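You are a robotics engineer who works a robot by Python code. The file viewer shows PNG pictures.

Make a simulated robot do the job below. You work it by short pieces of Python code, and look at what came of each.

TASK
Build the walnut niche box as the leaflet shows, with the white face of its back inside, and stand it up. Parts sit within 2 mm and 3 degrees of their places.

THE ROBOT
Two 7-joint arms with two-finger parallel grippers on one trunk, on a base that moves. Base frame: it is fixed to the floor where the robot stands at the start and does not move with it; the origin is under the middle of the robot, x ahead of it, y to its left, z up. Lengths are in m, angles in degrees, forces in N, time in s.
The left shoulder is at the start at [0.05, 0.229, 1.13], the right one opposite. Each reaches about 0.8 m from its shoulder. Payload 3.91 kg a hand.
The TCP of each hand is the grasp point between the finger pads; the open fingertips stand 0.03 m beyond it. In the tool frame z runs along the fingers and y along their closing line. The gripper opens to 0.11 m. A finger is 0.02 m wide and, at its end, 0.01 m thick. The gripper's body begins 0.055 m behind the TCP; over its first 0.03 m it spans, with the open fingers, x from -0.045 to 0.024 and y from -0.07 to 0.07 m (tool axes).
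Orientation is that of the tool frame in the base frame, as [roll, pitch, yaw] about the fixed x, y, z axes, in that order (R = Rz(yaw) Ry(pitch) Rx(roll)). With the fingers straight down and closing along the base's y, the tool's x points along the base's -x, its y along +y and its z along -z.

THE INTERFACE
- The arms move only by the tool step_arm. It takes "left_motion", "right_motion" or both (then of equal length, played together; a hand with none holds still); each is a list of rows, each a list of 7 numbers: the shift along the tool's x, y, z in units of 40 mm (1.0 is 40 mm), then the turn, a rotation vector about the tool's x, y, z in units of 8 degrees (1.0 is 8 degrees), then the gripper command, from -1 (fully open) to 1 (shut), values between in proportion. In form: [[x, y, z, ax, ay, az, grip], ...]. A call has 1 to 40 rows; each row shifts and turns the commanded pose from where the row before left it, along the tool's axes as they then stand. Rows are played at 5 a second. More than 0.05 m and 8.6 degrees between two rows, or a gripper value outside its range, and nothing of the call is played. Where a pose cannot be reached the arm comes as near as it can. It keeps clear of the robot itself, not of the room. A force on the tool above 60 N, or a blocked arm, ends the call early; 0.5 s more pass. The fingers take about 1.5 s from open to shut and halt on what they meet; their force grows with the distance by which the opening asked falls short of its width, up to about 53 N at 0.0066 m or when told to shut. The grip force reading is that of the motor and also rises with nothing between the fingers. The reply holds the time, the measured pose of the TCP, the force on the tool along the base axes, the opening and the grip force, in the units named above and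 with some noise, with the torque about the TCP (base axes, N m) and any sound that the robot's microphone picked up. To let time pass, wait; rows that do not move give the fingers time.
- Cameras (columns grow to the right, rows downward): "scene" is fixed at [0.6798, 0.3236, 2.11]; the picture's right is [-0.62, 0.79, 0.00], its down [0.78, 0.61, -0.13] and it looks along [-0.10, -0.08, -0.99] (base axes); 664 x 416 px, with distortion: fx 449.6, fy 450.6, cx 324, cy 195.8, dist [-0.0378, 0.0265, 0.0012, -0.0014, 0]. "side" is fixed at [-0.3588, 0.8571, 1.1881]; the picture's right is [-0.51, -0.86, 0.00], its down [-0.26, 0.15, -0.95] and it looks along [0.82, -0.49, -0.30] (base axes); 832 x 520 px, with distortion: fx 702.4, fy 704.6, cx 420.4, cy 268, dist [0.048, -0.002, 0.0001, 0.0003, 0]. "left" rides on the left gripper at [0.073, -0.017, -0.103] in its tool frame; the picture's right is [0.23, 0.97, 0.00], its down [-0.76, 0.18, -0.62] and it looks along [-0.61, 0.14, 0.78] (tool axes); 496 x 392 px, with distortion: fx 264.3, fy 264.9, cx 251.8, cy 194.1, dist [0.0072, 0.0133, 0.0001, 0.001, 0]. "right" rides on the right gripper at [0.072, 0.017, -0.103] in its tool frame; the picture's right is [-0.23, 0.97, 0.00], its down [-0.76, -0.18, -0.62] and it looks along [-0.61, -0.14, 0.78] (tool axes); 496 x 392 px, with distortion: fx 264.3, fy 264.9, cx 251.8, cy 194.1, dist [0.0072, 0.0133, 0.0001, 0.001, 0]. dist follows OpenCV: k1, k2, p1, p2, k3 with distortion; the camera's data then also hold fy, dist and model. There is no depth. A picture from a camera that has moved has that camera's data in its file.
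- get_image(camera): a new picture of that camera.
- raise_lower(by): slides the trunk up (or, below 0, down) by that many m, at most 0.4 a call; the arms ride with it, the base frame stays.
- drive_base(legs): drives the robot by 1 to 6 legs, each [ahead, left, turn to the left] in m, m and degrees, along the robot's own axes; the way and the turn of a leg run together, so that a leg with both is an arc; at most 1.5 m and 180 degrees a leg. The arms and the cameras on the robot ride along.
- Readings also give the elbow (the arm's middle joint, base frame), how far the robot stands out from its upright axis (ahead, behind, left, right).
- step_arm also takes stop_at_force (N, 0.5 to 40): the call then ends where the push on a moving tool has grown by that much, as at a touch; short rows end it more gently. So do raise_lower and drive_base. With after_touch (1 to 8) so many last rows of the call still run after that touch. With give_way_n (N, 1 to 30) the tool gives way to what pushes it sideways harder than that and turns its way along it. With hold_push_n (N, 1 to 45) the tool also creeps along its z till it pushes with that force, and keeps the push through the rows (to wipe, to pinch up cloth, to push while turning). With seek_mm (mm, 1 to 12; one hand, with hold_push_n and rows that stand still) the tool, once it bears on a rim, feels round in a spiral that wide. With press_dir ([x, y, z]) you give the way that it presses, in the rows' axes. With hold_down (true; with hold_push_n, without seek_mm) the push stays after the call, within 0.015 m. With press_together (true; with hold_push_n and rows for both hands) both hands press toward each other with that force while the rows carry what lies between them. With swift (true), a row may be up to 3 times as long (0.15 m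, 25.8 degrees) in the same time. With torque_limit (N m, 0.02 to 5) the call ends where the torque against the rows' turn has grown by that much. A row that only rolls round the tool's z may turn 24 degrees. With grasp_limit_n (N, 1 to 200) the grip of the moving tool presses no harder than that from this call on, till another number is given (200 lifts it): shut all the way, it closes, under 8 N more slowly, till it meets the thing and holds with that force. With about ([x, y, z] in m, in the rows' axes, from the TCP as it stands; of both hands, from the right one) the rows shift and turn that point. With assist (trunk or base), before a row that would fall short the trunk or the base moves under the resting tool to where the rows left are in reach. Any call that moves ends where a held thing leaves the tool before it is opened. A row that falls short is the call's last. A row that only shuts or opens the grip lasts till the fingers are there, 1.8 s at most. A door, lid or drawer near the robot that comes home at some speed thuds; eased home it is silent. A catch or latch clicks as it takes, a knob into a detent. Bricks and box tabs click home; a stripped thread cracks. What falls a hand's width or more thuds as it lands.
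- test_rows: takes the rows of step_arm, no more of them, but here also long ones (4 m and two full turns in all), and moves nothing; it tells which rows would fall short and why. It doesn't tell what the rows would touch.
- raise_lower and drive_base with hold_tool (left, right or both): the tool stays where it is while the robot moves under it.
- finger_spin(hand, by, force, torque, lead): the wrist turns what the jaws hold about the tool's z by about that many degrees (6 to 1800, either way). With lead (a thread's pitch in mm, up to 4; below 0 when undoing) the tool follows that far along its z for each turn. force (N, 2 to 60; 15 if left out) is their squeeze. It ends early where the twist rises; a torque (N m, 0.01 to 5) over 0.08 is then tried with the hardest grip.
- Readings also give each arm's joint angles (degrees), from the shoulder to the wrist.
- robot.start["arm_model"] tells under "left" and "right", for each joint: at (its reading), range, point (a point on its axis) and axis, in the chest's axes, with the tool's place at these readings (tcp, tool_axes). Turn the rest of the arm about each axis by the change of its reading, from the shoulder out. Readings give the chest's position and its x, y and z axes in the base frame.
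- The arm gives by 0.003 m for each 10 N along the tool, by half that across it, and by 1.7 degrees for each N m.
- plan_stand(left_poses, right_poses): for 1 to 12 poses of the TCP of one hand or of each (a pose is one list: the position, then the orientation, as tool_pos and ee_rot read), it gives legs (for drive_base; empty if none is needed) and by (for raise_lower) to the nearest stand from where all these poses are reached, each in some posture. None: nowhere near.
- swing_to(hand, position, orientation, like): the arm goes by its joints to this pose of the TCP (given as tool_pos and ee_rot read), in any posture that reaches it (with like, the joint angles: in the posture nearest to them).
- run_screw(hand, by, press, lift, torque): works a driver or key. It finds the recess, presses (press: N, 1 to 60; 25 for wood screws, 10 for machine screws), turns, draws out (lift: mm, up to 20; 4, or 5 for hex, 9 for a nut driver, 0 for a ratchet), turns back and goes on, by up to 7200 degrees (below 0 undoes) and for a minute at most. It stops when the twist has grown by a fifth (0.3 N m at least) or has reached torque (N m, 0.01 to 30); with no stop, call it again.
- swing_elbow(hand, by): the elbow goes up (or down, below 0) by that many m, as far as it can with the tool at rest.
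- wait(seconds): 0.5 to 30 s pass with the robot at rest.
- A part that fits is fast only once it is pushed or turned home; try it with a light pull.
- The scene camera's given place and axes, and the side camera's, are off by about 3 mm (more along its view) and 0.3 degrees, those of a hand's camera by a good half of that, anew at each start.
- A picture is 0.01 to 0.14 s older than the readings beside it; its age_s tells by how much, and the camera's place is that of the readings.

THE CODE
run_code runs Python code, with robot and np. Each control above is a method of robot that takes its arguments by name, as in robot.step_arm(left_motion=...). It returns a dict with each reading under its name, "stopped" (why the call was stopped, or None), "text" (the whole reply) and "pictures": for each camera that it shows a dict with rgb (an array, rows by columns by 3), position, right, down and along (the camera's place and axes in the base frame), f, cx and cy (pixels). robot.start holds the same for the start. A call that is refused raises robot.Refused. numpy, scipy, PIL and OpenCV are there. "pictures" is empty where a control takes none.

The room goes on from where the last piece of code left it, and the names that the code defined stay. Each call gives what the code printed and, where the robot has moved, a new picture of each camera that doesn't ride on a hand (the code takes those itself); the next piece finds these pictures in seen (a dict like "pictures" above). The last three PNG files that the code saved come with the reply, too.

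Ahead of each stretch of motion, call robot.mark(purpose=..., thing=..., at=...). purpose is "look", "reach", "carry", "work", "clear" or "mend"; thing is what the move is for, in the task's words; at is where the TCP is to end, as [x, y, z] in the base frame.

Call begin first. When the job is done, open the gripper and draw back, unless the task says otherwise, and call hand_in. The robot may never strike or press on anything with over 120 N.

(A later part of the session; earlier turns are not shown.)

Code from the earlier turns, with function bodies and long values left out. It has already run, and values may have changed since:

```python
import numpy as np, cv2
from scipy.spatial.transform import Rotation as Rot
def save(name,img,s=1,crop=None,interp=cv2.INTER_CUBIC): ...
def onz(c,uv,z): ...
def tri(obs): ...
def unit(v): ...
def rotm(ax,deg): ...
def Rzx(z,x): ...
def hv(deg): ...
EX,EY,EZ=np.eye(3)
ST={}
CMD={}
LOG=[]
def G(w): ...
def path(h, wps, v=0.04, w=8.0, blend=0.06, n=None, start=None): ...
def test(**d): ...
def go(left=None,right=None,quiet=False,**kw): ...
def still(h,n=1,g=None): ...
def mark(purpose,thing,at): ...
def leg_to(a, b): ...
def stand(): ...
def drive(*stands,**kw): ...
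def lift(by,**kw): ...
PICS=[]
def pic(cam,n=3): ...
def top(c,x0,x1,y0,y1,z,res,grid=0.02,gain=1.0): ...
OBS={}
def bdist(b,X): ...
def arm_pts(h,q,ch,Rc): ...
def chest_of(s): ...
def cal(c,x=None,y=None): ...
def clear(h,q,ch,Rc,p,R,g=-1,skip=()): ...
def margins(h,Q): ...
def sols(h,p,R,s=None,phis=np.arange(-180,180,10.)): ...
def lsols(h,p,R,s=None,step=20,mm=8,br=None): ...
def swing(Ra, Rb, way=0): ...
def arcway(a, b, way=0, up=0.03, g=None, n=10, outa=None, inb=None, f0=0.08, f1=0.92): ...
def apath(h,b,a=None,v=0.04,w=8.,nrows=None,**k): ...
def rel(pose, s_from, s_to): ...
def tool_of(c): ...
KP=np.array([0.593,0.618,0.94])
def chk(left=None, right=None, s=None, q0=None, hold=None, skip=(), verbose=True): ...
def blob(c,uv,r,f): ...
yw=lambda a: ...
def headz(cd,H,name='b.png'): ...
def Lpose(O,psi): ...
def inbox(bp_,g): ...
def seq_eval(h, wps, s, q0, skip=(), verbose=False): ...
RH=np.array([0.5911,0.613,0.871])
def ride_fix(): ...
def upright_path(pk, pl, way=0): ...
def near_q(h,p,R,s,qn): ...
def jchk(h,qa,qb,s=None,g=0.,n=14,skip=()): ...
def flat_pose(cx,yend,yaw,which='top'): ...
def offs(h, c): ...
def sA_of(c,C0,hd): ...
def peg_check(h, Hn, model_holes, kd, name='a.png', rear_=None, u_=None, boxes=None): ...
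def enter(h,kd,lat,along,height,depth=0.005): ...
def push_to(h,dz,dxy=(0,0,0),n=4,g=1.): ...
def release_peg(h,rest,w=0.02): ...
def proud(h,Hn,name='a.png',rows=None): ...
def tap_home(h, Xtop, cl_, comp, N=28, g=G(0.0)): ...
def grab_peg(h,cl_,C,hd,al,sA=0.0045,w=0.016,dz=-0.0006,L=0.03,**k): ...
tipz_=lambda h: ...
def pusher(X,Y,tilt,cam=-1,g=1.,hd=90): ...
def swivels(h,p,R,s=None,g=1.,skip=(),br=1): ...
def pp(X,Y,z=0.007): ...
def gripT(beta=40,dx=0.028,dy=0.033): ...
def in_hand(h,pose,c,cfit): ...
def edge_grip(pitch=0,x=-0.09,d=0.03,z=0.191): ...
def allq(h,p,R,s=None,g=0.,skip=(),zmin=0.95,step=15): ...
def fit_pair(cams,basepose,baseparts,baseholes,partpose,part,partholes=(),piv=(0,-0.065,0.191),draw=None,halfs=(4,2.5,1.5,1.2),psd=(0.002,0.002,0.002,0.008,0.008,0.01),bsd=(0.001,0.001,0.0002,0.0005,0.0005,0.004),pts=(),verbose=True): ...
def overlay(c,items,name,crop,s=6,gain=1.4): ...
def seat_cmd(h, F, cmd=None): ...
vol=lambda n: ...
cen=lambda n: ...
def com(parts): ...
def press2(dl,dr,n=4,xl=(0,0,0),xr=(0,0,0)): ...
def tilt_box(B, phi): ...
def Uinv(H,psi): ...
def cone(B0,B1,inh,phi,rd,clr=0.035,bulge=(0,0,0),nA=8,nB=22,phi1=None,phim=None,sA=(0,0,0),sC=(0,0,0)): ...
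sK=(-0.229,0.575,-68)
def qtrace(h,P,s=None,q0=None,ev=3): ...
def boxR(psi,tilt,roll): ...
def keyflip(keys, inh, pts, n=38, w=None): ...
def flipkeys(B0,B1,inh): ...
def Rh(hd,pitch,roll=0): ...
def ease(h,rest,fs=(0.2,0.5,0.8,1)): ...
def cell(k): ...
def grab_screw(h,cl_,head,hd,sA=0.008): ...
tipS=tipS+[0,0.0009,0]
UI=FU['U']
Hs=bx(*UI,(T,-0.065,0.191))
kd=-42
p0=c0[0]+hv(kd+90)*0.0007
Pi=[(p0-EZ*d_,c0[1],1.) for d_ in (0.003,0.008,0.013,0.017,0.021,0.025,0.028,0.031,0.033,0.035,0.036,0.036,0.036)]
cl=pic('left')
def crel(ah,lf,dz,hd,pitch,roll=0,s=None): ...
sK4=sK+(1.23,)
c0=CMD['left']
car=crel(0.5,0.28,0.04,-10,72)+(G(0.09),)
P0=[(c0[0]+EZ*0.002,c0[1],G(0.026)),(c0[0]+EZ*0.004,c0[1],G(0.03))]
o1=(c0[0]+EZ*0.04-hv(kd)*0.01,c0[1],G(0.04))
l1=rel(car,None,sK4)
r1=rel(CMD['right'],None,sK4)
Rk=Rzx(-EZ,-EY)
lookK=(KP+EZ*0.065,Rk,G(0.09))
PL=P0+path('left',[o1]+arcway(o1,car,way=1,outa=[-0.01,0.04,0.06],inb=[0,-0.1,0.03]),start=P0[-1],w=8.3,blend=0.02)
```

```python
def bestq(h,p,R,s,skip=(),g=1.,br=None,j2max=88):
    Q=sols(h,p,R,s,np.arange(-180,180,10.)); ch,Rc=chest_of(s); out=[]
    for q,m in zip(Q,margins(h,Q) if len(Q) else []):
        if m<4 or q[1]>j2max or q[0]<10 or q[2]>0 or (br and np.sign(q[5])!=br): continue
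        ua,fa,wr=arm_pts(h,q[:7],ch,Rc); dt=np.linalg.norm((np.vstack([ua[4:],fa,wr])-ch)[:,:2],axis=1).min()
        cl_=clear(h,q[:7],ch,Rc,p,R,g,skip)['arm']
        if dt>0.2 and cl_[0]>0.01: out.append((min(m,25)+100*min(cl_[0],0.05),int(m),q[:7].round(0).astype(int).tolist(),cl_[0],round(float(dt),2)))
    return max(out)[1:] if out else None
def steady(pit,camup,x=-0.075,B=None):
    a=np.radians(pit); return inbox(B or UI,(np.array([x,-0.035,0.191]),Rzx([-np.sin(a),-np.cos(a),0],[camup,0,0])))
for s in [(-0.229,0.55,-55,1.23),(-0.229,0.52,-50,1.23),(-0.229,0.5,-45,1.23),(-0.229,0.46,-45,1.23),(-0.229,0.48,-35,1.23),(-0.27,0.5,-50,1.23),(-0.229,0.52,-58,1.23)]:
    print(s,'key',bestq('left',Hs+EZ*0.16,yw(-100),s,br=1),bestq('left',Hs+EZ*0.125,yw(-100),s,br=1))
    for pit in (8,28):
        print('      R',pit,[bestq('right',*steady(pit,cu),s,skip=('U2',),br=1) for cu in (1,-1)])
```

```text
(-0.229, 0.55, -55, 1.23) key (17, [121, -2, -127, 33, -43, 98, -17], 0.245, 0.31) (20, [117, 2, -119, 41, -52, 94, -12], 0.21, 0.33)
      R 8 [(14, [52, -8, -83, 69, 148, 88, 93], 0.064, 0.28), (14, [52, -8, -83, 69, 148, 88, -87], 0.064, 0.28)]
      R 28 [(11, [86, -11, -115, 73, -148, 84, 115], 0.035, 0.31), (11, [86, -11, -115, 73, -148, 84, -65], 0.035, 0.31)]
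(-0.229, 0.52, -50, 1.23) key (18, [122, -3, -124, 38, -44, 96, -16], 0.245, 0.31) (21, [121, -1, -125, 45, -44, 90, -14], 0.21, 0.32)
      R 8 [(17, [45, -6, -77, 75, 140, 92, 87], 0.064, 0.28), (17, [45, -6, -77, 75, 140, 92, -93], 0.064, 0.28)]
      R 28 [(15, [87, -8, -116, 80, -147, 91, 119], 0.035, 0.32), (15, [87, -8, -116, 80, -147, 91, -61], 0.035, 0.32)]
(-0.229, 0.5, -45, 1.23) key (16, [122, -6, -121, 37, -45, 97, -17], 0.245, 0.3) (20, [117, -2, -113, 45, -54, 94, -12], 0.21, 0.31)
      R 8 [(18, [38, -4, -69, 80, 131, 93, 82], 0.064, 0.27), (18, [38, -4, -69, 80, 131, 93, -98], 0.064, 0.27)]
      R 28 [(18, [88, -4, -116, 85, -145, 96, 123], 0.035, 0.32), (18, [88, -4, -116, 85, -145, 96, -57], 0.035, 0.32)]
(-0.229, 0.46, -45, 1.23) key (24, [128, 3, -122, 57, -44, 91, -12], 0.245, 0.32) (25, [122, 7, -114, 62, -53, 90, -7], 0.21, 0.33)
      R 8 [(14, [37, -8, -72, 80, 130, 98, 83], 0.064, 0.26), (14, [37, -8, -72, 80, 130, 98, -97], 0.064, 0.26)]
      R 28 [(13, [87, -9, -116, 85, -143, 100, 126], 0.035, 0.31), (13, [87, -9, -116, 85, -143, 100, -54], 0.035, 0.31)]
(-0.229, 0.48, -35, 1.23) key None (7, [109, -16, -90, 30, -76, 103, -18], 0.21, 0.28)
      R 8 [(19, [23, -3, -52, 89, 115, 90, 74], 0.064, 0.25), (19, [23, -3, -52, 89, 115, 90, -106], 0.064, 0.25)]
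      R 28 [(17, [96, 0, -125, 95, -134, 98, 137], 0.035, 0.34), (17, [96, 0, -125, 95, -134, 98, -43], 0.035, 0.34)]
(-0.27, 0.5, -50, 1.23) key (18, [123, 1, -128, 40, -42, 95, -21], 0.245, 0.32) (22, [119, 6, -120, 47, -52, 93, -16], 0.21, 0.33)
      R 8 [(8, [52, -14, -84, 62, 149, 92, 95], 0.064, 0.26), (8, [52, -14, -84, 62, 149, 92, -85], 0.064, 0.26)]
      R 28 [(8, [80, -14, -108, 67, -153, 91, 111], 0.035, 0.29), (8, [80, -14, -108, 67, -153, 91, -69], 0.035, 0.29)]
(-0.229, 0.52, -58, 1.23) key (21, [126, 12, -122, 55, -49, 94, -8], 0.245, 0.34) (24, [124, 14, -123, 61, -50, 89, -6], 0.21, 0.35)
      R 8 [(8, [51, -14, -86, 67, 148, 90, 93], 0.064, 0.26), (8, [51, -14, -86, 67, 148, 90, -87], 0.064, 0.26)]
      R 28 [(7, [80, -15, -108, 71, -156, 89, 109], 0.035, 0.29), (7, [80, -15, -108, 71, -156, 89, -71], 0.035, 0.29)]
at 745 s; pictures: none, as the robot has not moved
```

```python
if test(left=PL):
    mark('clear','screw',car[0]); r=go(left=PL)
    if not r['stopped']:
        mark('reach','hex key',KP); lift(1.232-ST['chest'][2])
        print(leg_to(stand(),(-0.232,0.575,-68)))
        cd=pic('side',4); headz(cd,Hs)
```

```text
test(33 rows): every row is in reach
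t 752.4 stopped None chest [-0.2442  0.1909  1.1014] head 21.0 {"left joints allow a turn about the tool's z of": [200.0, -150.0], 'stops so far': 2}
  left p [0.1205 0.6316 1.1423] z [ 0.3    0.058 -0.952] x [0.934 0.185 0.306] err mm [-0.8  0.8  1.2] deg [-0.1  0.2  0.2]
     F [-0.3  0.6 -1.7] M [-0.02  0.02  0.  ] w 0.0901 gf 0.0 q [ 132.   51. -108.   92.  -72.   89.   28.] el [-0.221  0.693  1.235]
t 754.5 stopped None chest [-0.244   0.1912  1.2315] head 21.0 {'stops so far': 2}
  left p [0.1207 0.6315 1.2718] z [ 0.3    0.06  -0.952] x [0.934 0.185 0.306] err mm [-0.9  0.5  0.7] deg [-0.   0.2  0.2]
     F [-0.3 -0.5 -0.1] M [-0.01 -0.02  0.  ] w 0.0901 gf 0.0 q [ 133.   51. -109.   92.  -72.   89.   28.] el [-0.216  0.693  1.368]
  right p [ 0.3602 -0.2086  1.2391] z [ 0.281  0.863 -0.419] x [0.132 0.398 0.908] err mm [-0.   1.1 -1. ] deg [ 0.2  0.  -0.1]
     F [ 0.   0.1 -0.6] M [-0.01  0.02  0.01] w 0.0447 gf 0.0 q [ 120.   86. -103.   52.  -34.   93.  -76.] el [ 0.029 -0.278  1.246]
[-0.15734506511972574, 0.39540387879669775, -89.02775506538548]
at 755 s; pictures: scene, side, b.png
```

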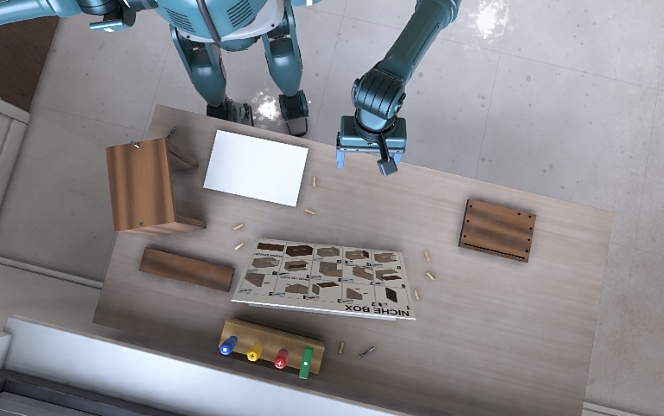

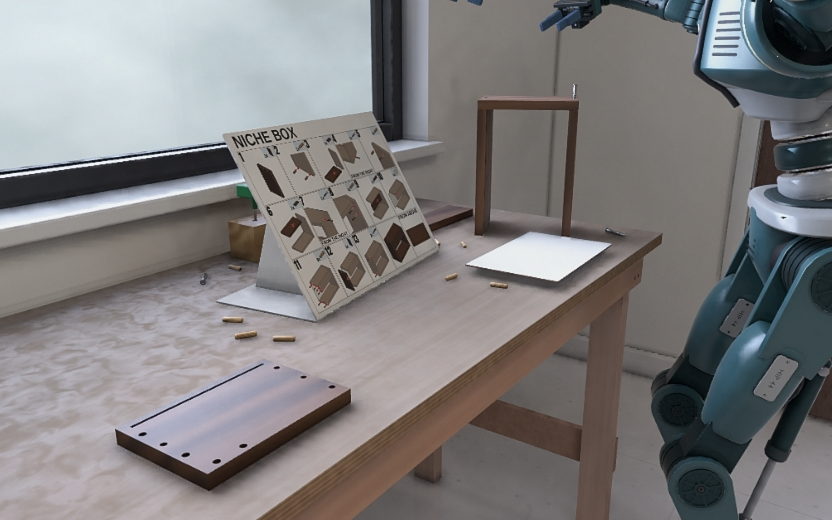

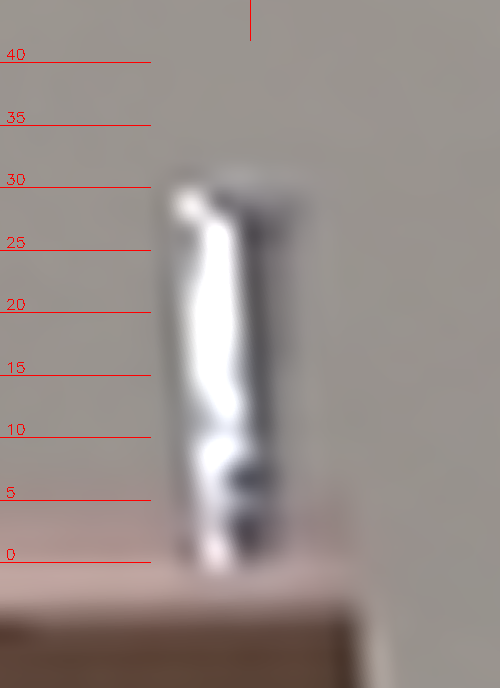

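```python
r=drive((-0.231,0.575,-68)); ride_fix(); print(r['text'][:200])
```

```text
t 758.6 stopped None chest [-0.2277  0.5762  1.2329] head -69.5 {'stops so far': 2, 'cut short': 'leg 1'}
  left p [0.2103 0.2082 1.2731] z [ 0.056 -0.3   -0.952] x [ 0.176 -0.936  0.306] err mm [1.6 1.6 0.5] deg [0.2 0.  0.2]
     F [0.8 1.1 0. ] M [-0.01  0.    0.02] w 0.0901 gf 0.0 q [ 133.   51. -109.   92.  -72.   89.   28.] el [0.275 0.544 1.37 ]
  right p [-0.6324 -0.0248  1.2404] z [ 0.861 -0.286 -0.421] x [ 0.399 -0.133  0.907] err mm [ 2.  -0.7 -1.5] deg [ 0.  -0.1  0.2]
     F [ 0.2 -0.1  0.3] M [0.   0.03 0.02] w 0.0447 gf 0.1 q [ 120.   86. -103.   52.  -34.   93.  -76.] el [-0.697  0.304  1.247]
time_s: 758.6
left_tool_pos: [0.7455, -0.0722, 1.2731]
left_ee_rot: [-180.0, -17.8, -54.5]
left_force: [0.3, 1.3, 0.0]
left_wrist_torque: [-0.01, 0.0, 0.02]
left_grip_width: 0.0901
left_grip_force: 0.
at 759 s; pictures: scene, side
```

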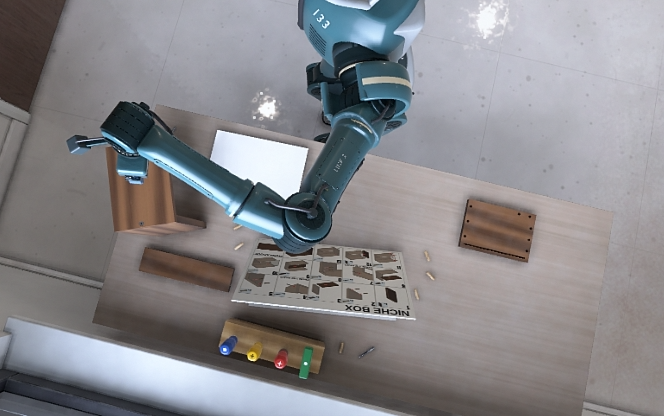

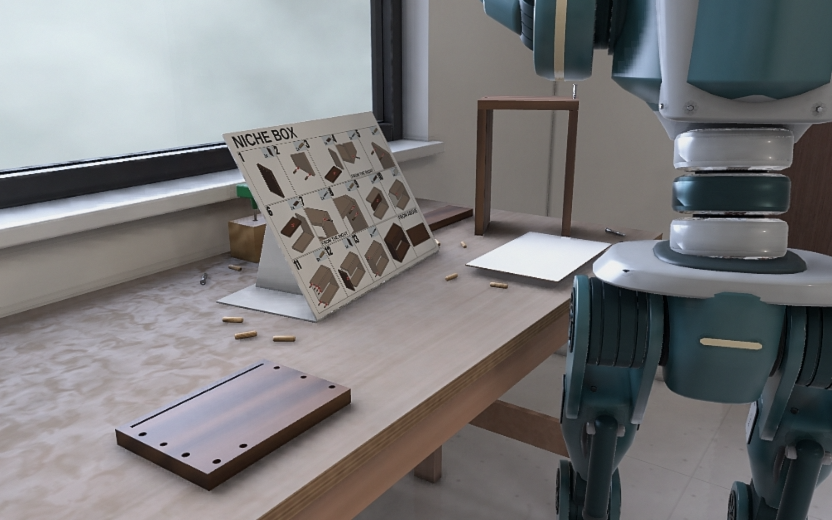

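```python
print(r['text'][-700:]); print([ (L_['time_s'],L_.get('cut short')) for L_ in LOG if 'cut short' in L_])
```

```text
0.0
left_joint angles: [133.0, 51.3, -109.1, 91.7, -72.0, 88.9, 28.5]
left_elbow: [0.6629, 0.2593, 1.3697]
right_tool_pos: [0.0789, -0.638, 1.2404]
right_ee_rot: [-179.9, -65.1, 6.4]
right_force: [0.2, 0.0, 0.3]
right_wrist_torque: [-0.01, 0.03, 0.02]
right_grip_width: 0.0447
right_grip_force: 0.1
right_joint angles: [120.0, 86.0, -103.0, 51.5, -34.0, 93.3, -75.6]
right_elbow: [-0.1183, -0.3665, 1.2469]
trunk travel left (down, up): [-0.452, 0.051]
robot x, y, heading: [0.1965, 0.0758, -44.8]
stands out: [0.561, 0.295, 0.529, 0.782]
chest position: [0.1933, 0.0775, 1.2329]
chest axes: [[0.7114, -0.7028, 0.0003], [0.7028, 0.7114, -0.0003], [0.0, 0.0004, 1.0]]
stops so far: 2
cut short: leg 1
[(758.6, 'leg 1')]
at 759 s; pictures: none, as the robot has not moved
```

```python
sS=(-0.233,0.52,-50,1.23)
gS=steady(10,1,x=-0.09); preS=(gS[0]-gS[1][:,2]*0.10,gS[1],G(0.05)); waitR=rel(preS,sS,None); print(waitR[0],waitR[1][:,2])
PL=path('left',[(np.array([0.40,0.25,1.25]),swing(CMD['left'][1],Rk)[0](0.35)),(np.array([0.55,0.42,1.17]),swing(CMD['left'][1],Rk)[0](0.8)),(KP+[0,-0.02,0.13],Rk,G(0.09)),lookK],blend=0.1,v=0.042)
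PR=apath('right',waitR,outa=[0.1,-0.1,-0.05],inb=[-0.1,-0.05,0.03],v=0.042)
q=chk(left=PL,right=PR); test(left=PL,right=PR); qtrace('right',PR)
q2=chk(left=[(Hs+EZ*0.16,yw(-100),1.)],right=path('right',[gS+(G(0.04),)],start=preS),s=sS,q0={'right':q['right'],'left':np.array([122,-3,-124,38,-44,96,-16.])})
```

```text
[0.0092 0.1829 0.9946] [ 0.052  -0.9835 -0.1734]
  left n 19 err 0.0000 margin 16 jump 9 j2max 89 q [  98.   89. -110.   38.  -80.   83.  -72.] el [0.3  0.69 1.23]
  right n 19 err 0.2995 margin 2 jump 83 j2max 96 q [  26.  -13.  -69.   85.  -60.  -94. -105.] el [-0.29  0.35  0.97]
   {'l-arm': (0.093, ('fore', 'leaflet', 17)), 'l-hand': (0.066, ('hand', 'drivers', 18)), 'l-finger': (0.041, ('finger', 'sill', 17)), 'r-arm': (0.151, ('wrist', 'back', 18)), 'r-hand': (0.093, ('hand', 'U2', 18)), 'r-finger': (0.089, ('finger', 'U2', 18)), 'l-r': (0.201, ('upper', 'wrist', 18))}
test(19 rows): right hand would fall short: row 11, 12, 13, 14, 15, 16, 17, 18, 19 (row 11: joint 5 at its end (1 is at the shoulder); short by 0.015 m and 1.0 degrees; another posture of the arm reaches the last pose; with assist the robot looks for a place from which the rows are in reach)
    0 [-0.616 -0.033  1.233] pitch 25 [ 116.   86. -101.   55.  -33.   89.  -75.] 0.000 [-0.7   0.31  1.25]
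    3 [-0.506 -0.04   1.186] pitch 24 [106.  95. -99.  91. -41.  50. -58.] 0.000 [-0.72  0.35  1.23]
    6 [-0.395 -0.009  1.142] pitch 23 [ 90.  94. -94. 119. -94.  20.   0.] 0.000 [-0.72  0.34  1.23]
    9 [-0.288  0.034  1.101] pitch 20 [  20.   63.  -26.  134. -160.   51.   48.] 0.000 [-0.66  0.29  1.1 ]
    12 [-0.182  0.084  1.062] pitch 17 [  -6.  -21.   -8.  136. -162.   59.  -22.] 0.186 [-0.32  0.5   0.94]
    15 [-0.078  0.137  1.024] pitch 13 [ -34.  -21.  -14.  121. -162.   18.  -70.] 0.300 [-0.37  0.63  0.98]
    18 [0.009 0.183 0.995] pitch 10 [  26.  -13.  -69.   85.  -60.  -94. -105.] 0.000 [-0.29  0.35  0.97]
  left n 4 err 0.0000 margin 17 jump 4 j2max -2 q [ 121.   -2. -120.   37.  -48.   98.  -16.] el [0.13 0.4  1.38]
  right n 4 err 0.0000 margin 11 jump 4 j2max -9 q [ 38.  -9. -68.  73. -48. -86. -96.] el [-0.2   0.23  0.99]
   {'l-arm': (0.245, ('wrist', 'U', 3)), 'l-hand': (0.215, ('hand', 'U', 3)), 'l-finger': (0.13, ('finger', 'U', 3)), 'r-arm': (0.048, ('wrist', 'U2', 3)), 'r-hand': (0.015, ('hand', 'U2', 3)), 'r-finger': (0.011, ('finger', 'U2', 3)), 'l-r': (0.156, ('finger', 'hand', 3))}
at 759 s; pictures: scene, side
```

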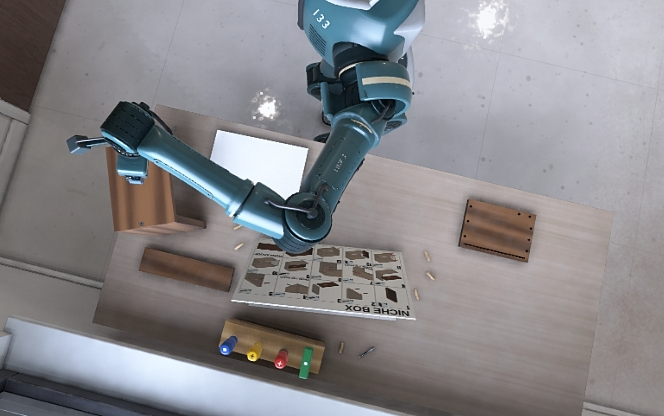

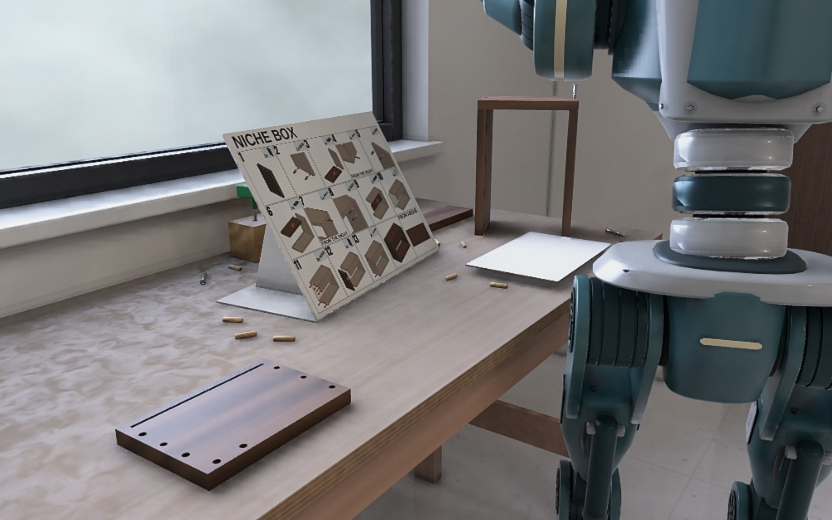

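```python
if test(left=PL):
    mark('reach','hex key',KP); r=go(left=PL+[PL[-1]]*2)
    cl=pic('left',4); cs=pic('scene',4); save('a.png',cl['rgb'],2.5); save('b.png',cs['rgb'],10,crop=(280,330,340,395))
```

```text
test(18 rows): every row is in reach
t 763.6 stopped None chest [-0.2274  0.5752  1.2338] head -69.5 {'left_mean force': [0.01, 0.19, -0.32], 'right_mean force': [-0.11, 0.02, 0.07], "left joints allow a turn about the tool's z of": [100.0, -240.0], 'stops so far': 2}
  left p [0.5935 0.6184 1.005 ] z [ 0.002  0.    -1.   ] x [ 0.006 -1.     0.   ] err mm [0.5 0.4 0. ] deg [ 0.  -0.1  0.3]
     F [0.5 0.6 0.4] M [-0.02  0.03  0.  ] w 0.0901 gf 0.1 q [ 110.   89. -123.   38.  -80.   82.  -72.] el [0.305 0.693 1.23 ]
at 764 s; pictures: scene, side, a.png, b.png
```

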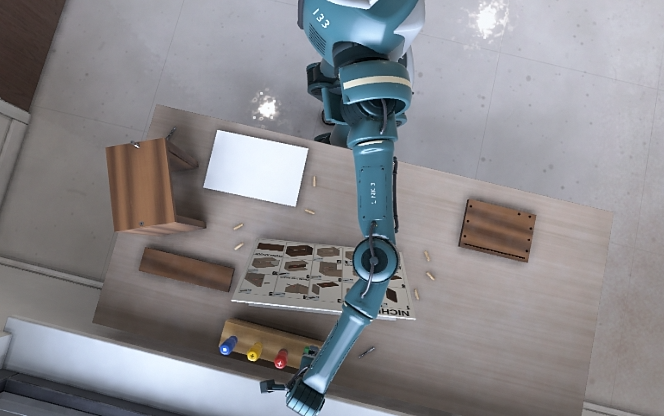

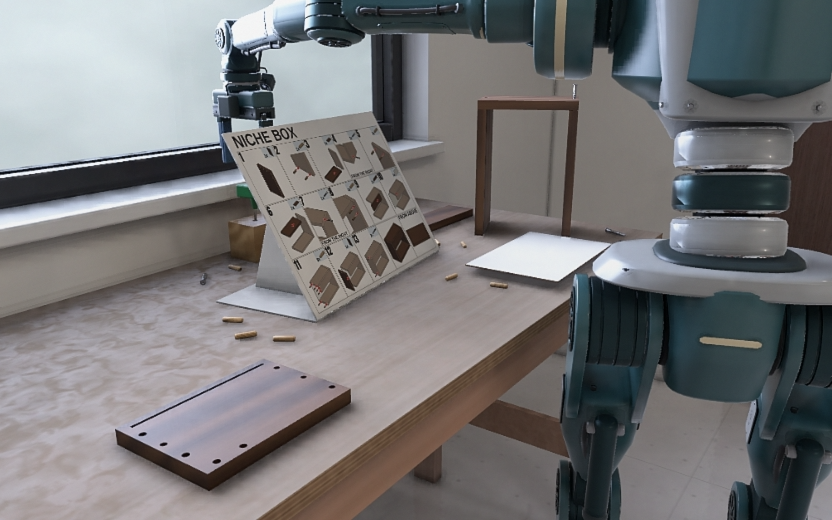

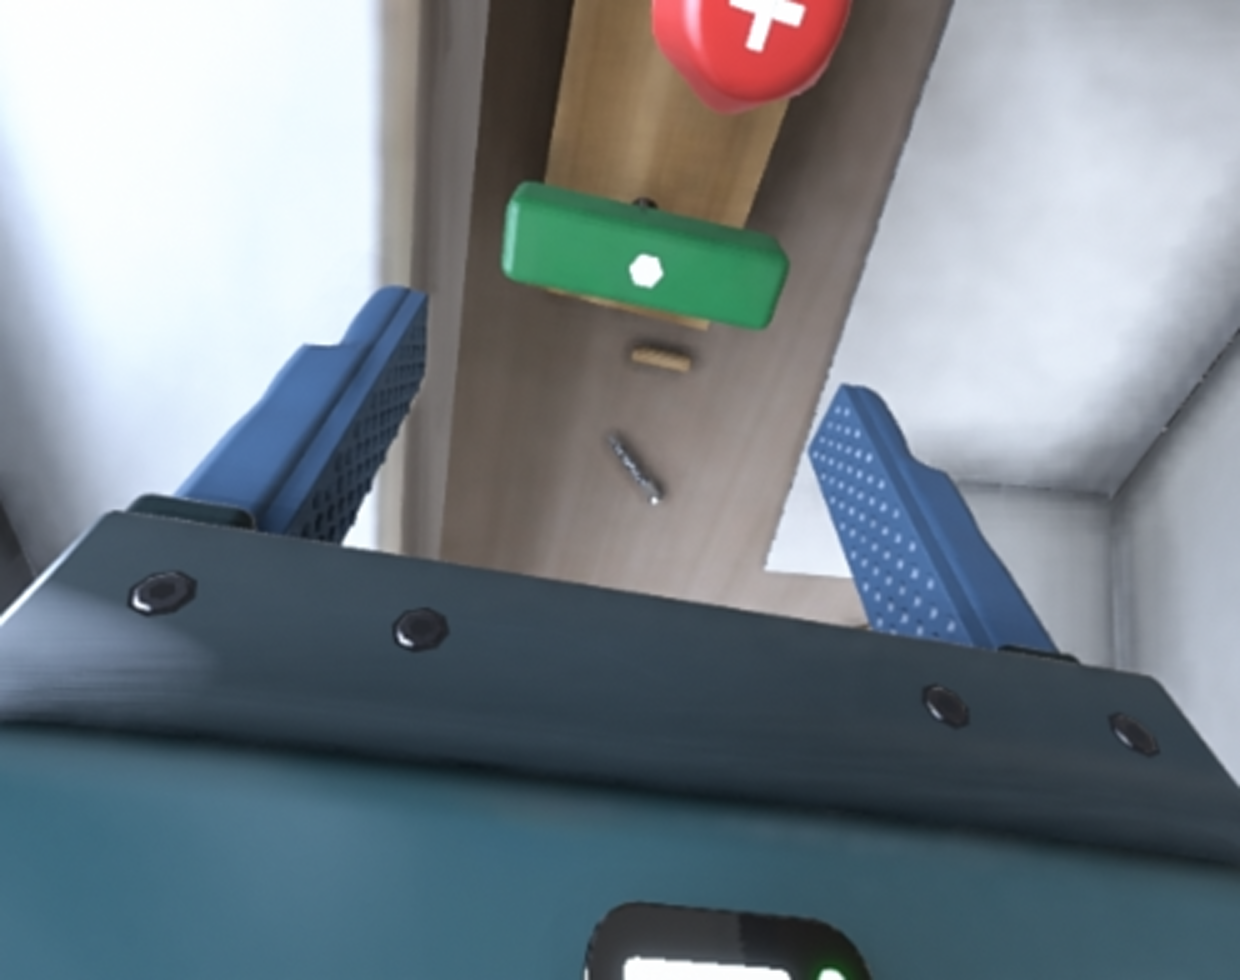

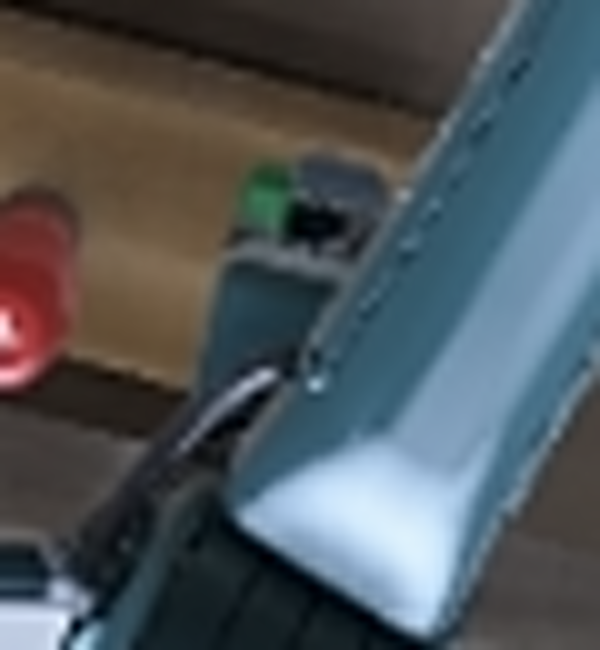

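```python
c=cal(cl); tp,tR=tool_of(c)
m1=blob(c,(258,108),10,lambda a:a[...,0]); Xk=onz(c,m1,0.9357); print('mark',Xk,'hole',RH,'tool',tp,CMD['left'][0])
save('a.png',top(c,0.54,0.645,0.58,0.64,0.9357,0.0001,grid=0.005))
cs0=[p for p in PICS if p['name']=='scene' and p['t']<760][-1]; m2=blob(cs0,(307,362),3,lambda a:a[...,0]); print(m2,onz(cal(cs0),m2,0.9357),tri([(c,m1),(cal(cs0),m2)]))
save('b.png',cs0['rgb'],10,crop=(280,330,340,395)); save('c.png',cl['rgb'],14,crop=(235,68,282,120))
```

```text
mark [0.5923 0.6086 0.9357] hole [0.5911 0.613  0.871 ] tool [0.5941 0.6192 1.0055] [0.593 0.618 1.005]
[305.157  363.0303] [0.5915 0.6091 0.9357] (array([0.592 , 0.6092, 0.9338]), [array([ 0.1, -0.1]), array([0., 0.])])
at 764 s; pictures: a.png, b.png, c.png
```

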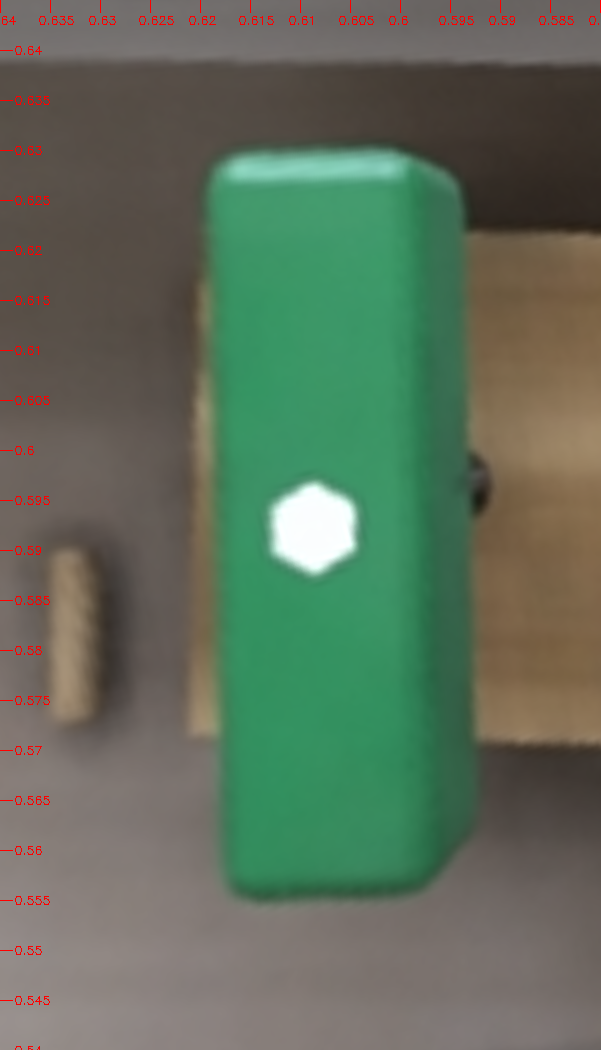

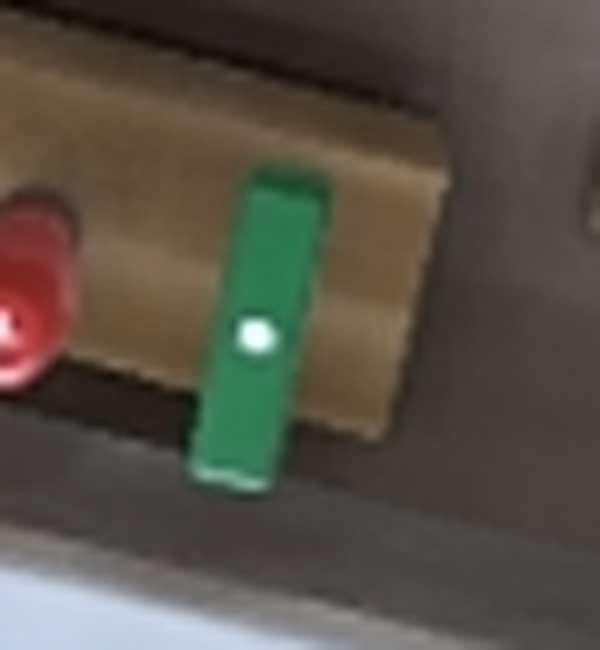

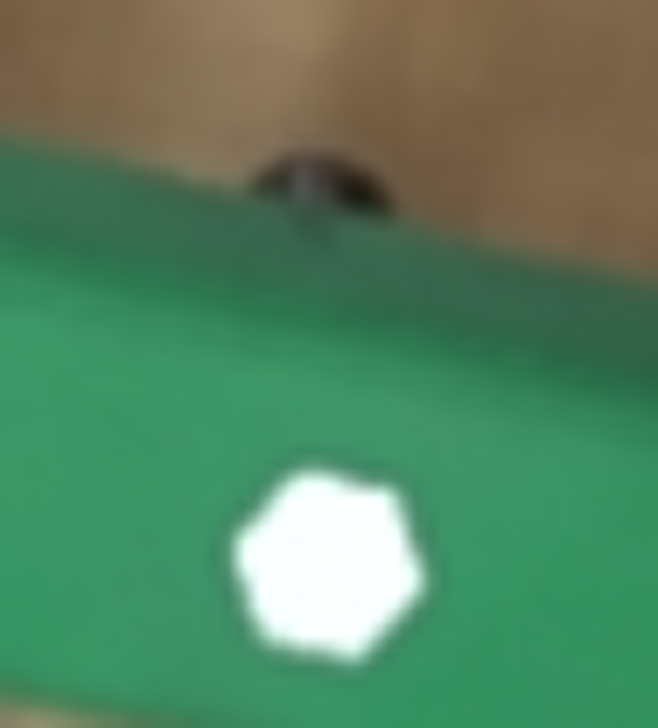

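```python
def grab_key(cl_,Xk,ax,hd):
    tp,tR=tool_of(cal(cl_)); Rg=Rzx(ax,hv(hd)); pg=Xk+ax*0.002
    dP=offs('left',cl_); dR=CMD['left'][1]@Rot.from_matrix([tR,ST['left']['R']]).mean().as_matrix().T
    gK=(pg+dP,dR@Rg,G(0.088)); PL=path('left',[(gK[0]-ax*0.04,gK[1],G(0.088)),gK],v=0.02)
    chk(left=PL)
    if test(left=PL):
        mark('reach','hex key',pg); r=go(left=PL+[gK],stop_at_force=10)
        if not r['stopped']: go(left=still('left',3,1.))
    return gK
ax=unit([-0.007,0.027,-1.]); gK=grab_key(cl,Xk,ax,-88.7)
cl=pic('left',4); save('a.png',cl['rgb'],2.5)
c=cal(cl); tp,tR=tool_of(c); m1=blob(c,(253.5,189),14,lambda a:a[...,0]); print('mark in tool',tR.T@(onz(c,m1,0.9357)-tp))
```

```text
left n 5 err 0.0000 margin 29 jump 8 j2max 88 q [  75.   82. -109.   31.  -63.   72.  -74.] el [0.31 0.66 1.21]
  right n 5 err 0.0000 margin 22 jump 3 j2max 86 q [ 118.   86. -100.   52.  -34.   93.  -76.] el [-0.7   0.31  1.25]
   {'l-arm': (0.028, ('wrist', 'drivers', 4)), 'l-hand': (0.015, ('hand', 'drivers', 4)), 'l-finger': (0.008, ('finger', 'sill', 4)), 'r-arm': (0.542, ('upper', 'table', 4)), 'r-hand': (0.801, ('hand', 'table', 0)), 'r-finger': (0.733, ('finger', 'table', 4)), 'l-r': (0.328, ('upper', 'upper', 0))}
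test(5 rows): every row is in reach
t 766.9 stopped None chest [-0.2265  0.5751  1.2291] head -69.5 {"left joints allow a turn about the tool's z of": [100.0, -240.0], 'stops so far': 2}
  left p [0.591  0.6073 0.9339] z [-0.002  0.031 -1.   ] x [ 0.02  -0.999 -0.031] err mm [-0.2 -0.2  0.5] deg [ 0.2 -0.3  0.1]
     F [ 0.2 -0.7  0.1] M [ 0.01 -0.02  0.01] w 0.0888 gf 0.0 q [  89.   81. -128.   33.  -57.   70.  -74.] el [0.312 0.659 1.22 ]
t 768.1 stopped None chest [-0.2266  0.5752  1.2291] head -69.5 {'left_mean force': [0.05, -0.01, 0.08], 'right_mean force': [-0.04, 0.03, 0.06], "left joints allow a turn about the tool's z of": [100.0, -240.0], 'stops so far': 2}
  left p [0.5909 0.6076 0.9339] z [-0.001  0.031 -1.   ] x [ 0.02  -0.999 -0.031] err mm [-0.3  0.   0.5] deg [ 0.2 -0.4  0.1]
     F [0.3 0.5 0.6] M [-0.01 -0.02 -0.01] w 0.0751 gf 52.7 q [  89.   81. -128.   33.  -57.   70.  -74.] el [0.312 0.659 1.22 ]
mark in tool [-0.002   0.0006 -0.0033]
at 768 s; pictures: scene, side, a.png
```

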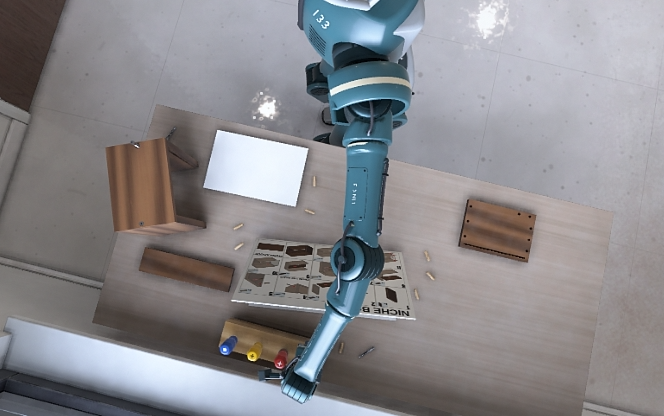

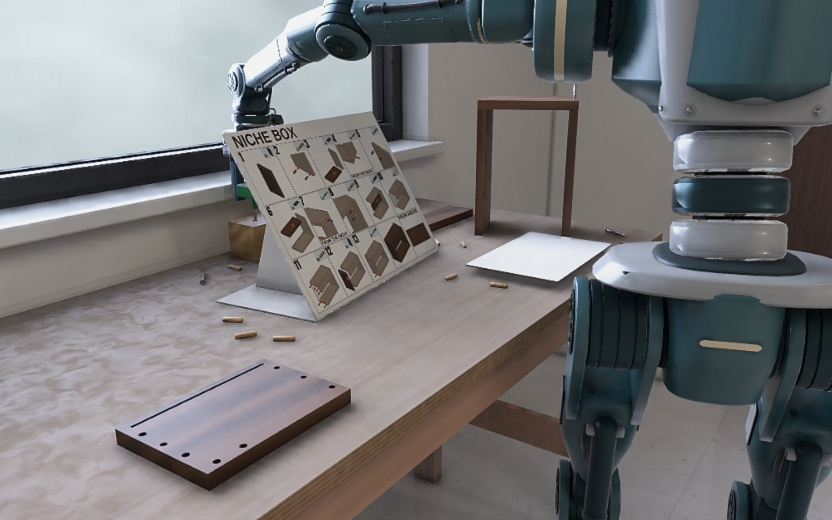

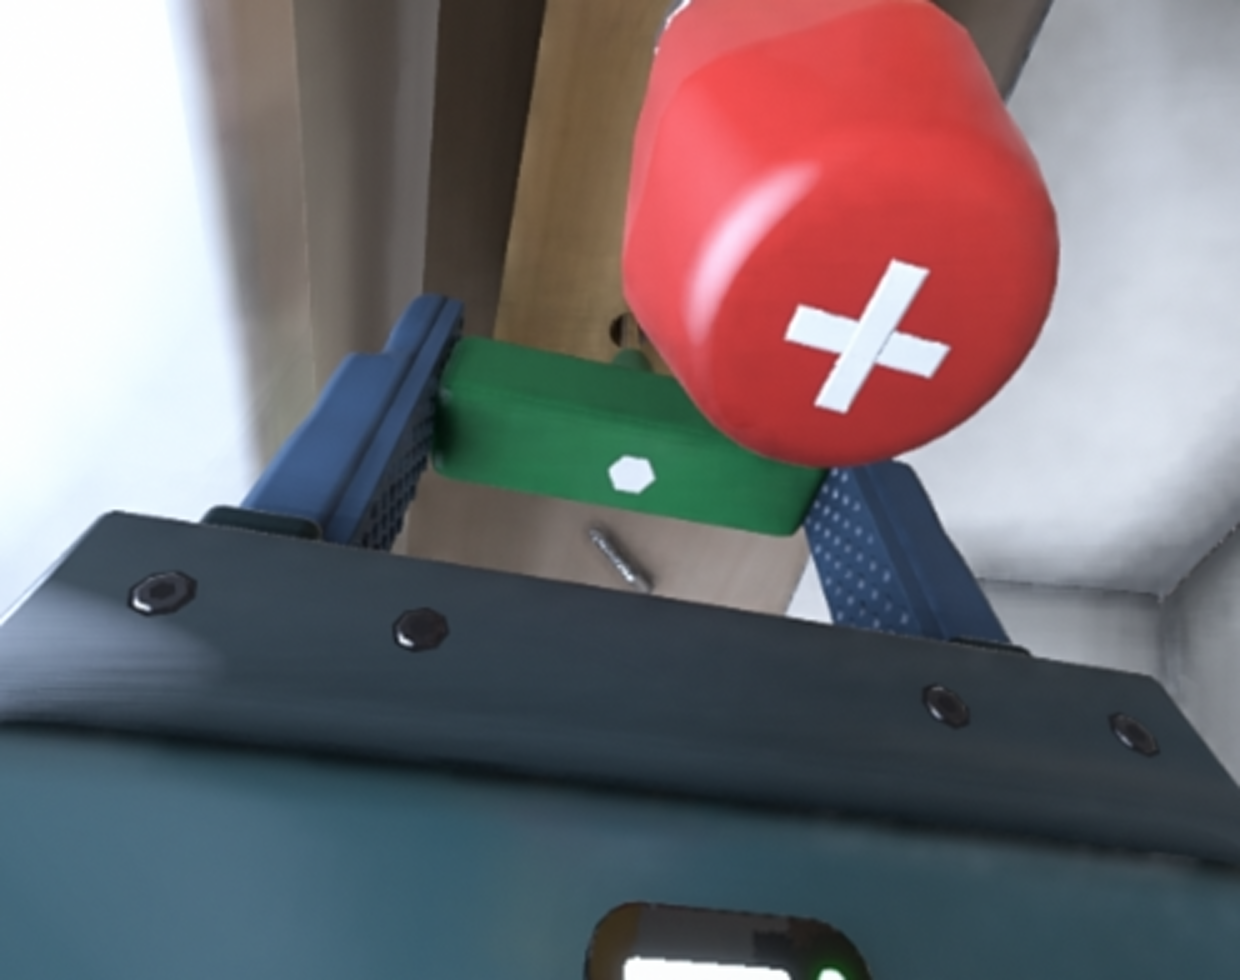

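```python
gK=(CMD['left'][0].copy(),CMD['left'][1].copy(),1.); Rs=yw(-105)
w=[(gK[0]-ax*0.085,gK[1]),(np.array([0.548,0.595,1.12]),yw(-92)),(np.array([0.52,0.38,1.22]),yw(-97)),(np.array([0.35,0.18,1.275]),yw(-102)),(Hs+EZ*0.185,Rs)]
PL=path('left',[w[0]],v=0.02)[:-1]; PL=PL+path('left',w,start=PL[-1],blend=0.06,v=0.045)
tips=np.array([p[0]+p[1][:,2]*0.125 for p in PL]); print([(round(bdist(OBS[o],tips[4:]).min(),3),o) for o in ('drivers','leaflet','rack','U')]); print(OBS['drivers'])
chk(left=PL)
if test(left=PL):
    mark('carry','hex key',PL[-1][0]); r=go(left=PL)
```

```text
[(np.float64(0.033), 'drivers'), (np.float64(0.054), 'leaflet'), (np.float64(0.013), 'rack'), (np.float64(0.06), 'U')]
(array([0.595, 0.475, 0.935]), array([[1., 0., 0.],
       [0., 1., 0.],
       [0., 0., 1.]]), array([0.018, 0.092, 0.065]))
  left n 25 err 0.0000 margin 4 jump 23 j2max 95 q [ 126.   18. -122.   48.  -53.  100.  -12.] el [0.17 0.4  1.4 ]
  right n 25 err 0.0000 margin 21 jump 3 j2max 86 q [ 118.   86. -100.   51.  -35.   94.  -75.] el [-0.7   0.3   1.25]
   {'l-arm': (0.035, ('wrist', 'drivers', 0)), 'l-hand': (0.015, ('hand', 'drivers', 0)), 'l-finger': (0.027, ('finger', 'drivers', 0)), 'r-arm': (0.538, ('upper', 'table', 24)), 'r-hand': (0.801, ('hand', 'table', 0)), 'r-finger': (0.733, ('finger', 'table', 24)), 'l-r': (0.328, ('upper', 'upper', 0))}
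test(25 rows): every row is in reach
t 774.3 stopped None chest [-0.2272  0.5756  1.232 ] head -69.5 {"left joints allow a turn about the tool's z of": [160.0, -180.0], 'stops so far': 2}
  left p [0.172  0.1073 1.2657] z [-0.001  0.002 -1.   ] x [-0.252 -0.968 -0.002] err mm [ 1.  -2.6 -1.5] deg [0.1 0.1 0.4]
     F [ 0.3  0.3 -0.9] M [-0.01 -0.02  0.03] w 0.0751 gf 52.6 q [113.  21. -91.  47. -79. 110.  -7.] el [0.185 0.389 1.35 ]
at 774 s; pictures: scene, side
```

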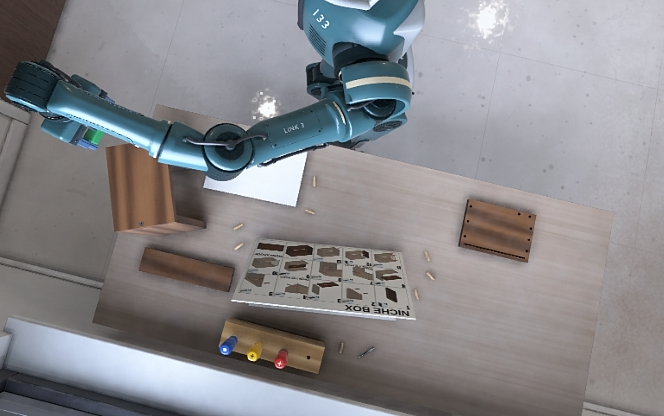

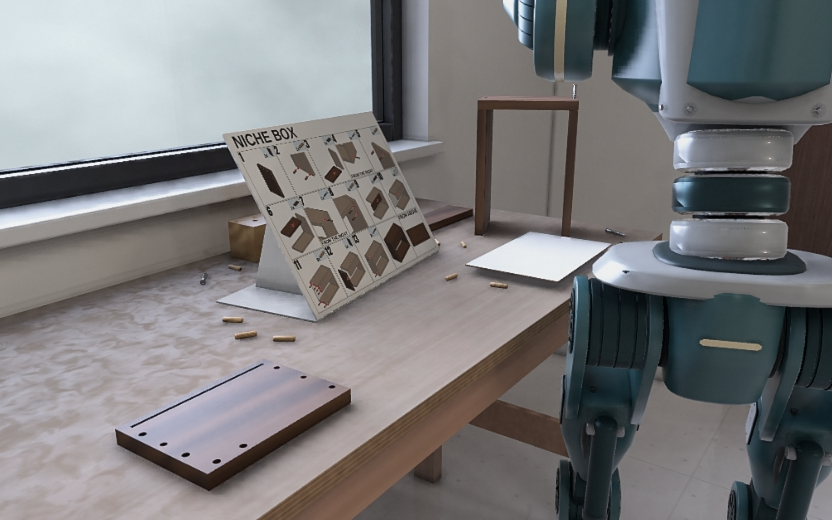

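```python
sS=(-0.234,0.503,-50)
print(bestq('left',CMD['left'][0],CMD['left'][1],sS+(1.232,),br=1),bestq('right',*gS,sS+(1.232,),skip=('U2',),br=-1))
mark('reach','box',gS[0]); r=drive(sS,hold_tool='left'); ride_fix()
```

```text
(17, [126, 0, -124, 42, -43, 98, -21], 0.27, 0.31) (15, [56, -8, -93, 72, -22, -99, -80], 0.069, 0.29)
t 777.8 stopped None chest [-0.2346  0.5012  1.2314] head -49.7 {'stops so far': 2}
  left p [0.173  0.1083 1.2658] z [ 0.001  0.005 -1.   ] x [-0.247 -0.969 -0.005] err mm [ 1.9 -1.6 -1.4] deg [ 0.3 -0.1  0.7]
     F [-0.3  0.1 -0.7] M [-0.03 -0.03  0.  ] w 0.0751 gf 52.6 q [113.   2. -88.  39. -77. 110. -15.] el [0.15  0.389 1.351]
  right p [-0.4106 -0.2001  1.2409] z [ 0.907  0.021 -0.421] x [0.421 0.008 0.907] err mm [2.6 0.9 0.3] deg [ 0.1 -0.  -0. ]
     F [ 0.5  0.8 -0.4] M [ 0.02  0.01 -0.03] w 0.0447 gf 0.1 q [ 120.   86. -103.   51.  -34.   94.  -75.] el [-0.589  0.086  1.245]
at 778 s; pictures: scene, side
```

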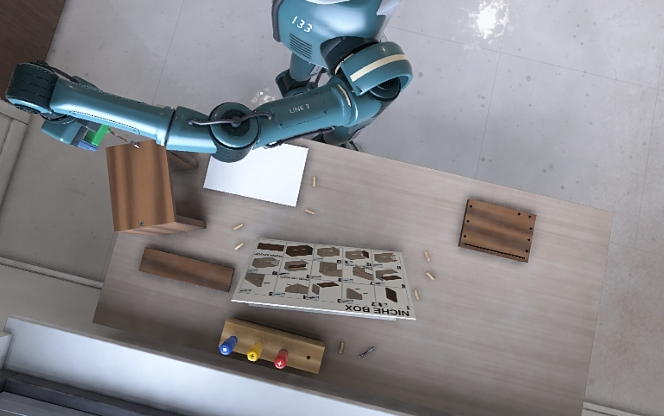

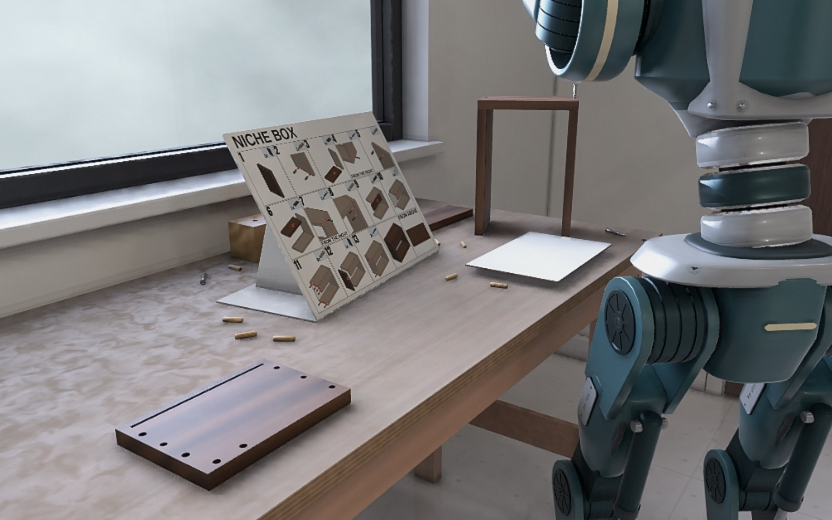

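```python
qg=np.array([50,-8,-85,72,-28,-98,-85.])
for ah,lf,hd in ((0.43,-0.10,-8),(0.42,-0.03,-12),(0.42,0.03,-15)):
    m=crel(ah,lf,-0.225,hd,10); qm=near_q('right',m[0],m[1],None,np.array([45,5,-75,100,-35,-85,-90.])); print(m[0],qm.round(0))
    Pj=jchk('right',ST['right']['q'],qm,g=G(0.045)); print(Pj[::2].round(2).tolist())
    P=path('right',[preS,(gS[0]-gS[1][:,2]*0.02,gS[1],G(0.045)),gS+(G(0.034),)],start=m+(G(0.045),),v=0.025,blend=0.025)
    chk(right=P,q0={'right':qm})
```

```text
[-0.0324  0.1087  1.0065] [  45.   32.  -90.  126.  -35. -101.  -91.]
 jchk {'arm': (0.167, 'w:U2', np.float64(0.85)), 'hand': (0.114, 'h:U2', np.float64(0.85)), 'finger': (0.114, 'f:U2', np.float64(0.85))} off line 0.230 zmin 1.006
[[-0.41, -0.2, 1.24], [-0.27, -0.25, 1.22], [-0.14, -0.24, 1.17], [-0.04, -0.19, 1.12], [0.03, -0.11, 1.07], [0.04, -0.01, 1.04], [0.0, 0.07, 1.02]]
  left n 13 err 0.0000 margin 12 jump 18 j2max 2 q [ 119.    2. -106.   41.  -60.  103.  -17.] el [0.14 0.4  1.38]
  right n 13 err 0.0000 margin 10 jump 8 j2max 28 q [ 39. -10. -71.  72. -46. -89. -95.] el [-0.2   0.21  1.  ]
   {'l-arm': (0.269, ('wrist', 'U', 0)), 'l-hand': (0.239, ('hand', 'U', 0)), 'l-finger': (0.154, ('finger', 'U', 0)), 'r-arm': (0.048, ('wrist', 'U2', 12)), 'r-hand': (0.015, ('hand', 'U2', 12)), 'r-finger': (0.008, ('finger', 'U2', 12)), 'l-r': (0.177, ('finger', 'hand', 12))}
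[0.0145 0.1616 1.0065] [  44.   15.  -89.  116.  -38. -110.  -95.]
 jchk {'arm': (0.104, 'w:U2', np.float64(0.85)), 'hand': (0.047, 'h:U2', np.float64(0.85)), 'finger': (0.05, 'f:U2', np.float64(0.85))} off line 0.265 zmin 1.006
[[-0.41, -0.2, 1.24], [-0.26, -0.25, 1.22], [-0.11, -0.25, 1.17], [0.01, -0.19, 1.12], [0.08, -0.09, 1.07], [0.09, 0.02, 1.04], [0.05, 0.12, 1.01]]
  left n 11 err 0.0000 margin 12 jump 18 j2max 2 q [ 119.    2. -106.   41.  -60.  103.  -17.] el [0.14 0.4  1.38]
  right n 11 err 0.0000 margin 10 jump 15 j2max 11 q [ 39. -10. -71.  72. -46. -89. -95.] el [-0.2   0.21  1.  ]
   {'l-arm': (0.269, ('wrist', 'U', 0)), 'l-hand': (0.239, ('hand', 'U', 0)), 'l-finger': (0.154, ('finger', 'U', 0)), 'r-arm': (0.048, ('wrist', 'U2', 10)), 'r-hand': (0.015, ('hand', 'U2', 10)), 'r-finger': (0.008, ('finger', 'U2', 10)), 'l-r': (0.177, ('finger', 'hand', 10))}
[0.0602 0.2004 1.0065] [  41.    2.  -87.  104.  -41. -112.  -98.]
 jchk {'arm': (0.059, 'w:U2', np.float64(0.85)), 'hand': (0.008, 'h:U2', np.float64(0.77)), 'finger': (-0.003, 'f:U2', np.float64(0.85))} off line 0.287 zmin 1.006
[[-0.41, -0.2, 1.24], [-0.25, -0.26, 1.22], [-0.09, -0.26, 1.17], [0.05, -0.19, 1.11], [0.12, -0.08, 1.06], [0.14, 0.04, 1.03], [0.1, 0.15, 1.01]]
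  left n 8 err 0.0000 margin 12 jump 18 j2max 2 q [ 119.    2. -106.   41.  -60.  103.  -17.] el [0.14 0.4  1.38]
  right n 8 err 0.0000 margin 10 jump 15 j2max -3 q [ 39. -10. -71.  72. -46. -89. -95.] el [-0.2   0.21  1.  ]
   {'l-arm': (0.269, ('wrist', 'U', 0)), 'l-hand': (0.239, ('hand', 'U', 0)), 'l-finger': (0.154, ('finger', 'U', 0)), 'r-arm': (0.048, ('wrist', 'U2', 7)), 'r-hand': (0.015, ('hand', 'U2', 7)), 'r-finger': (0.008, ('finger', 'U2', 7)), 'l-r': (0.177, ('finger', 'hand', 7))}
at 778 s; pictures: none, as the robot has not moved
```

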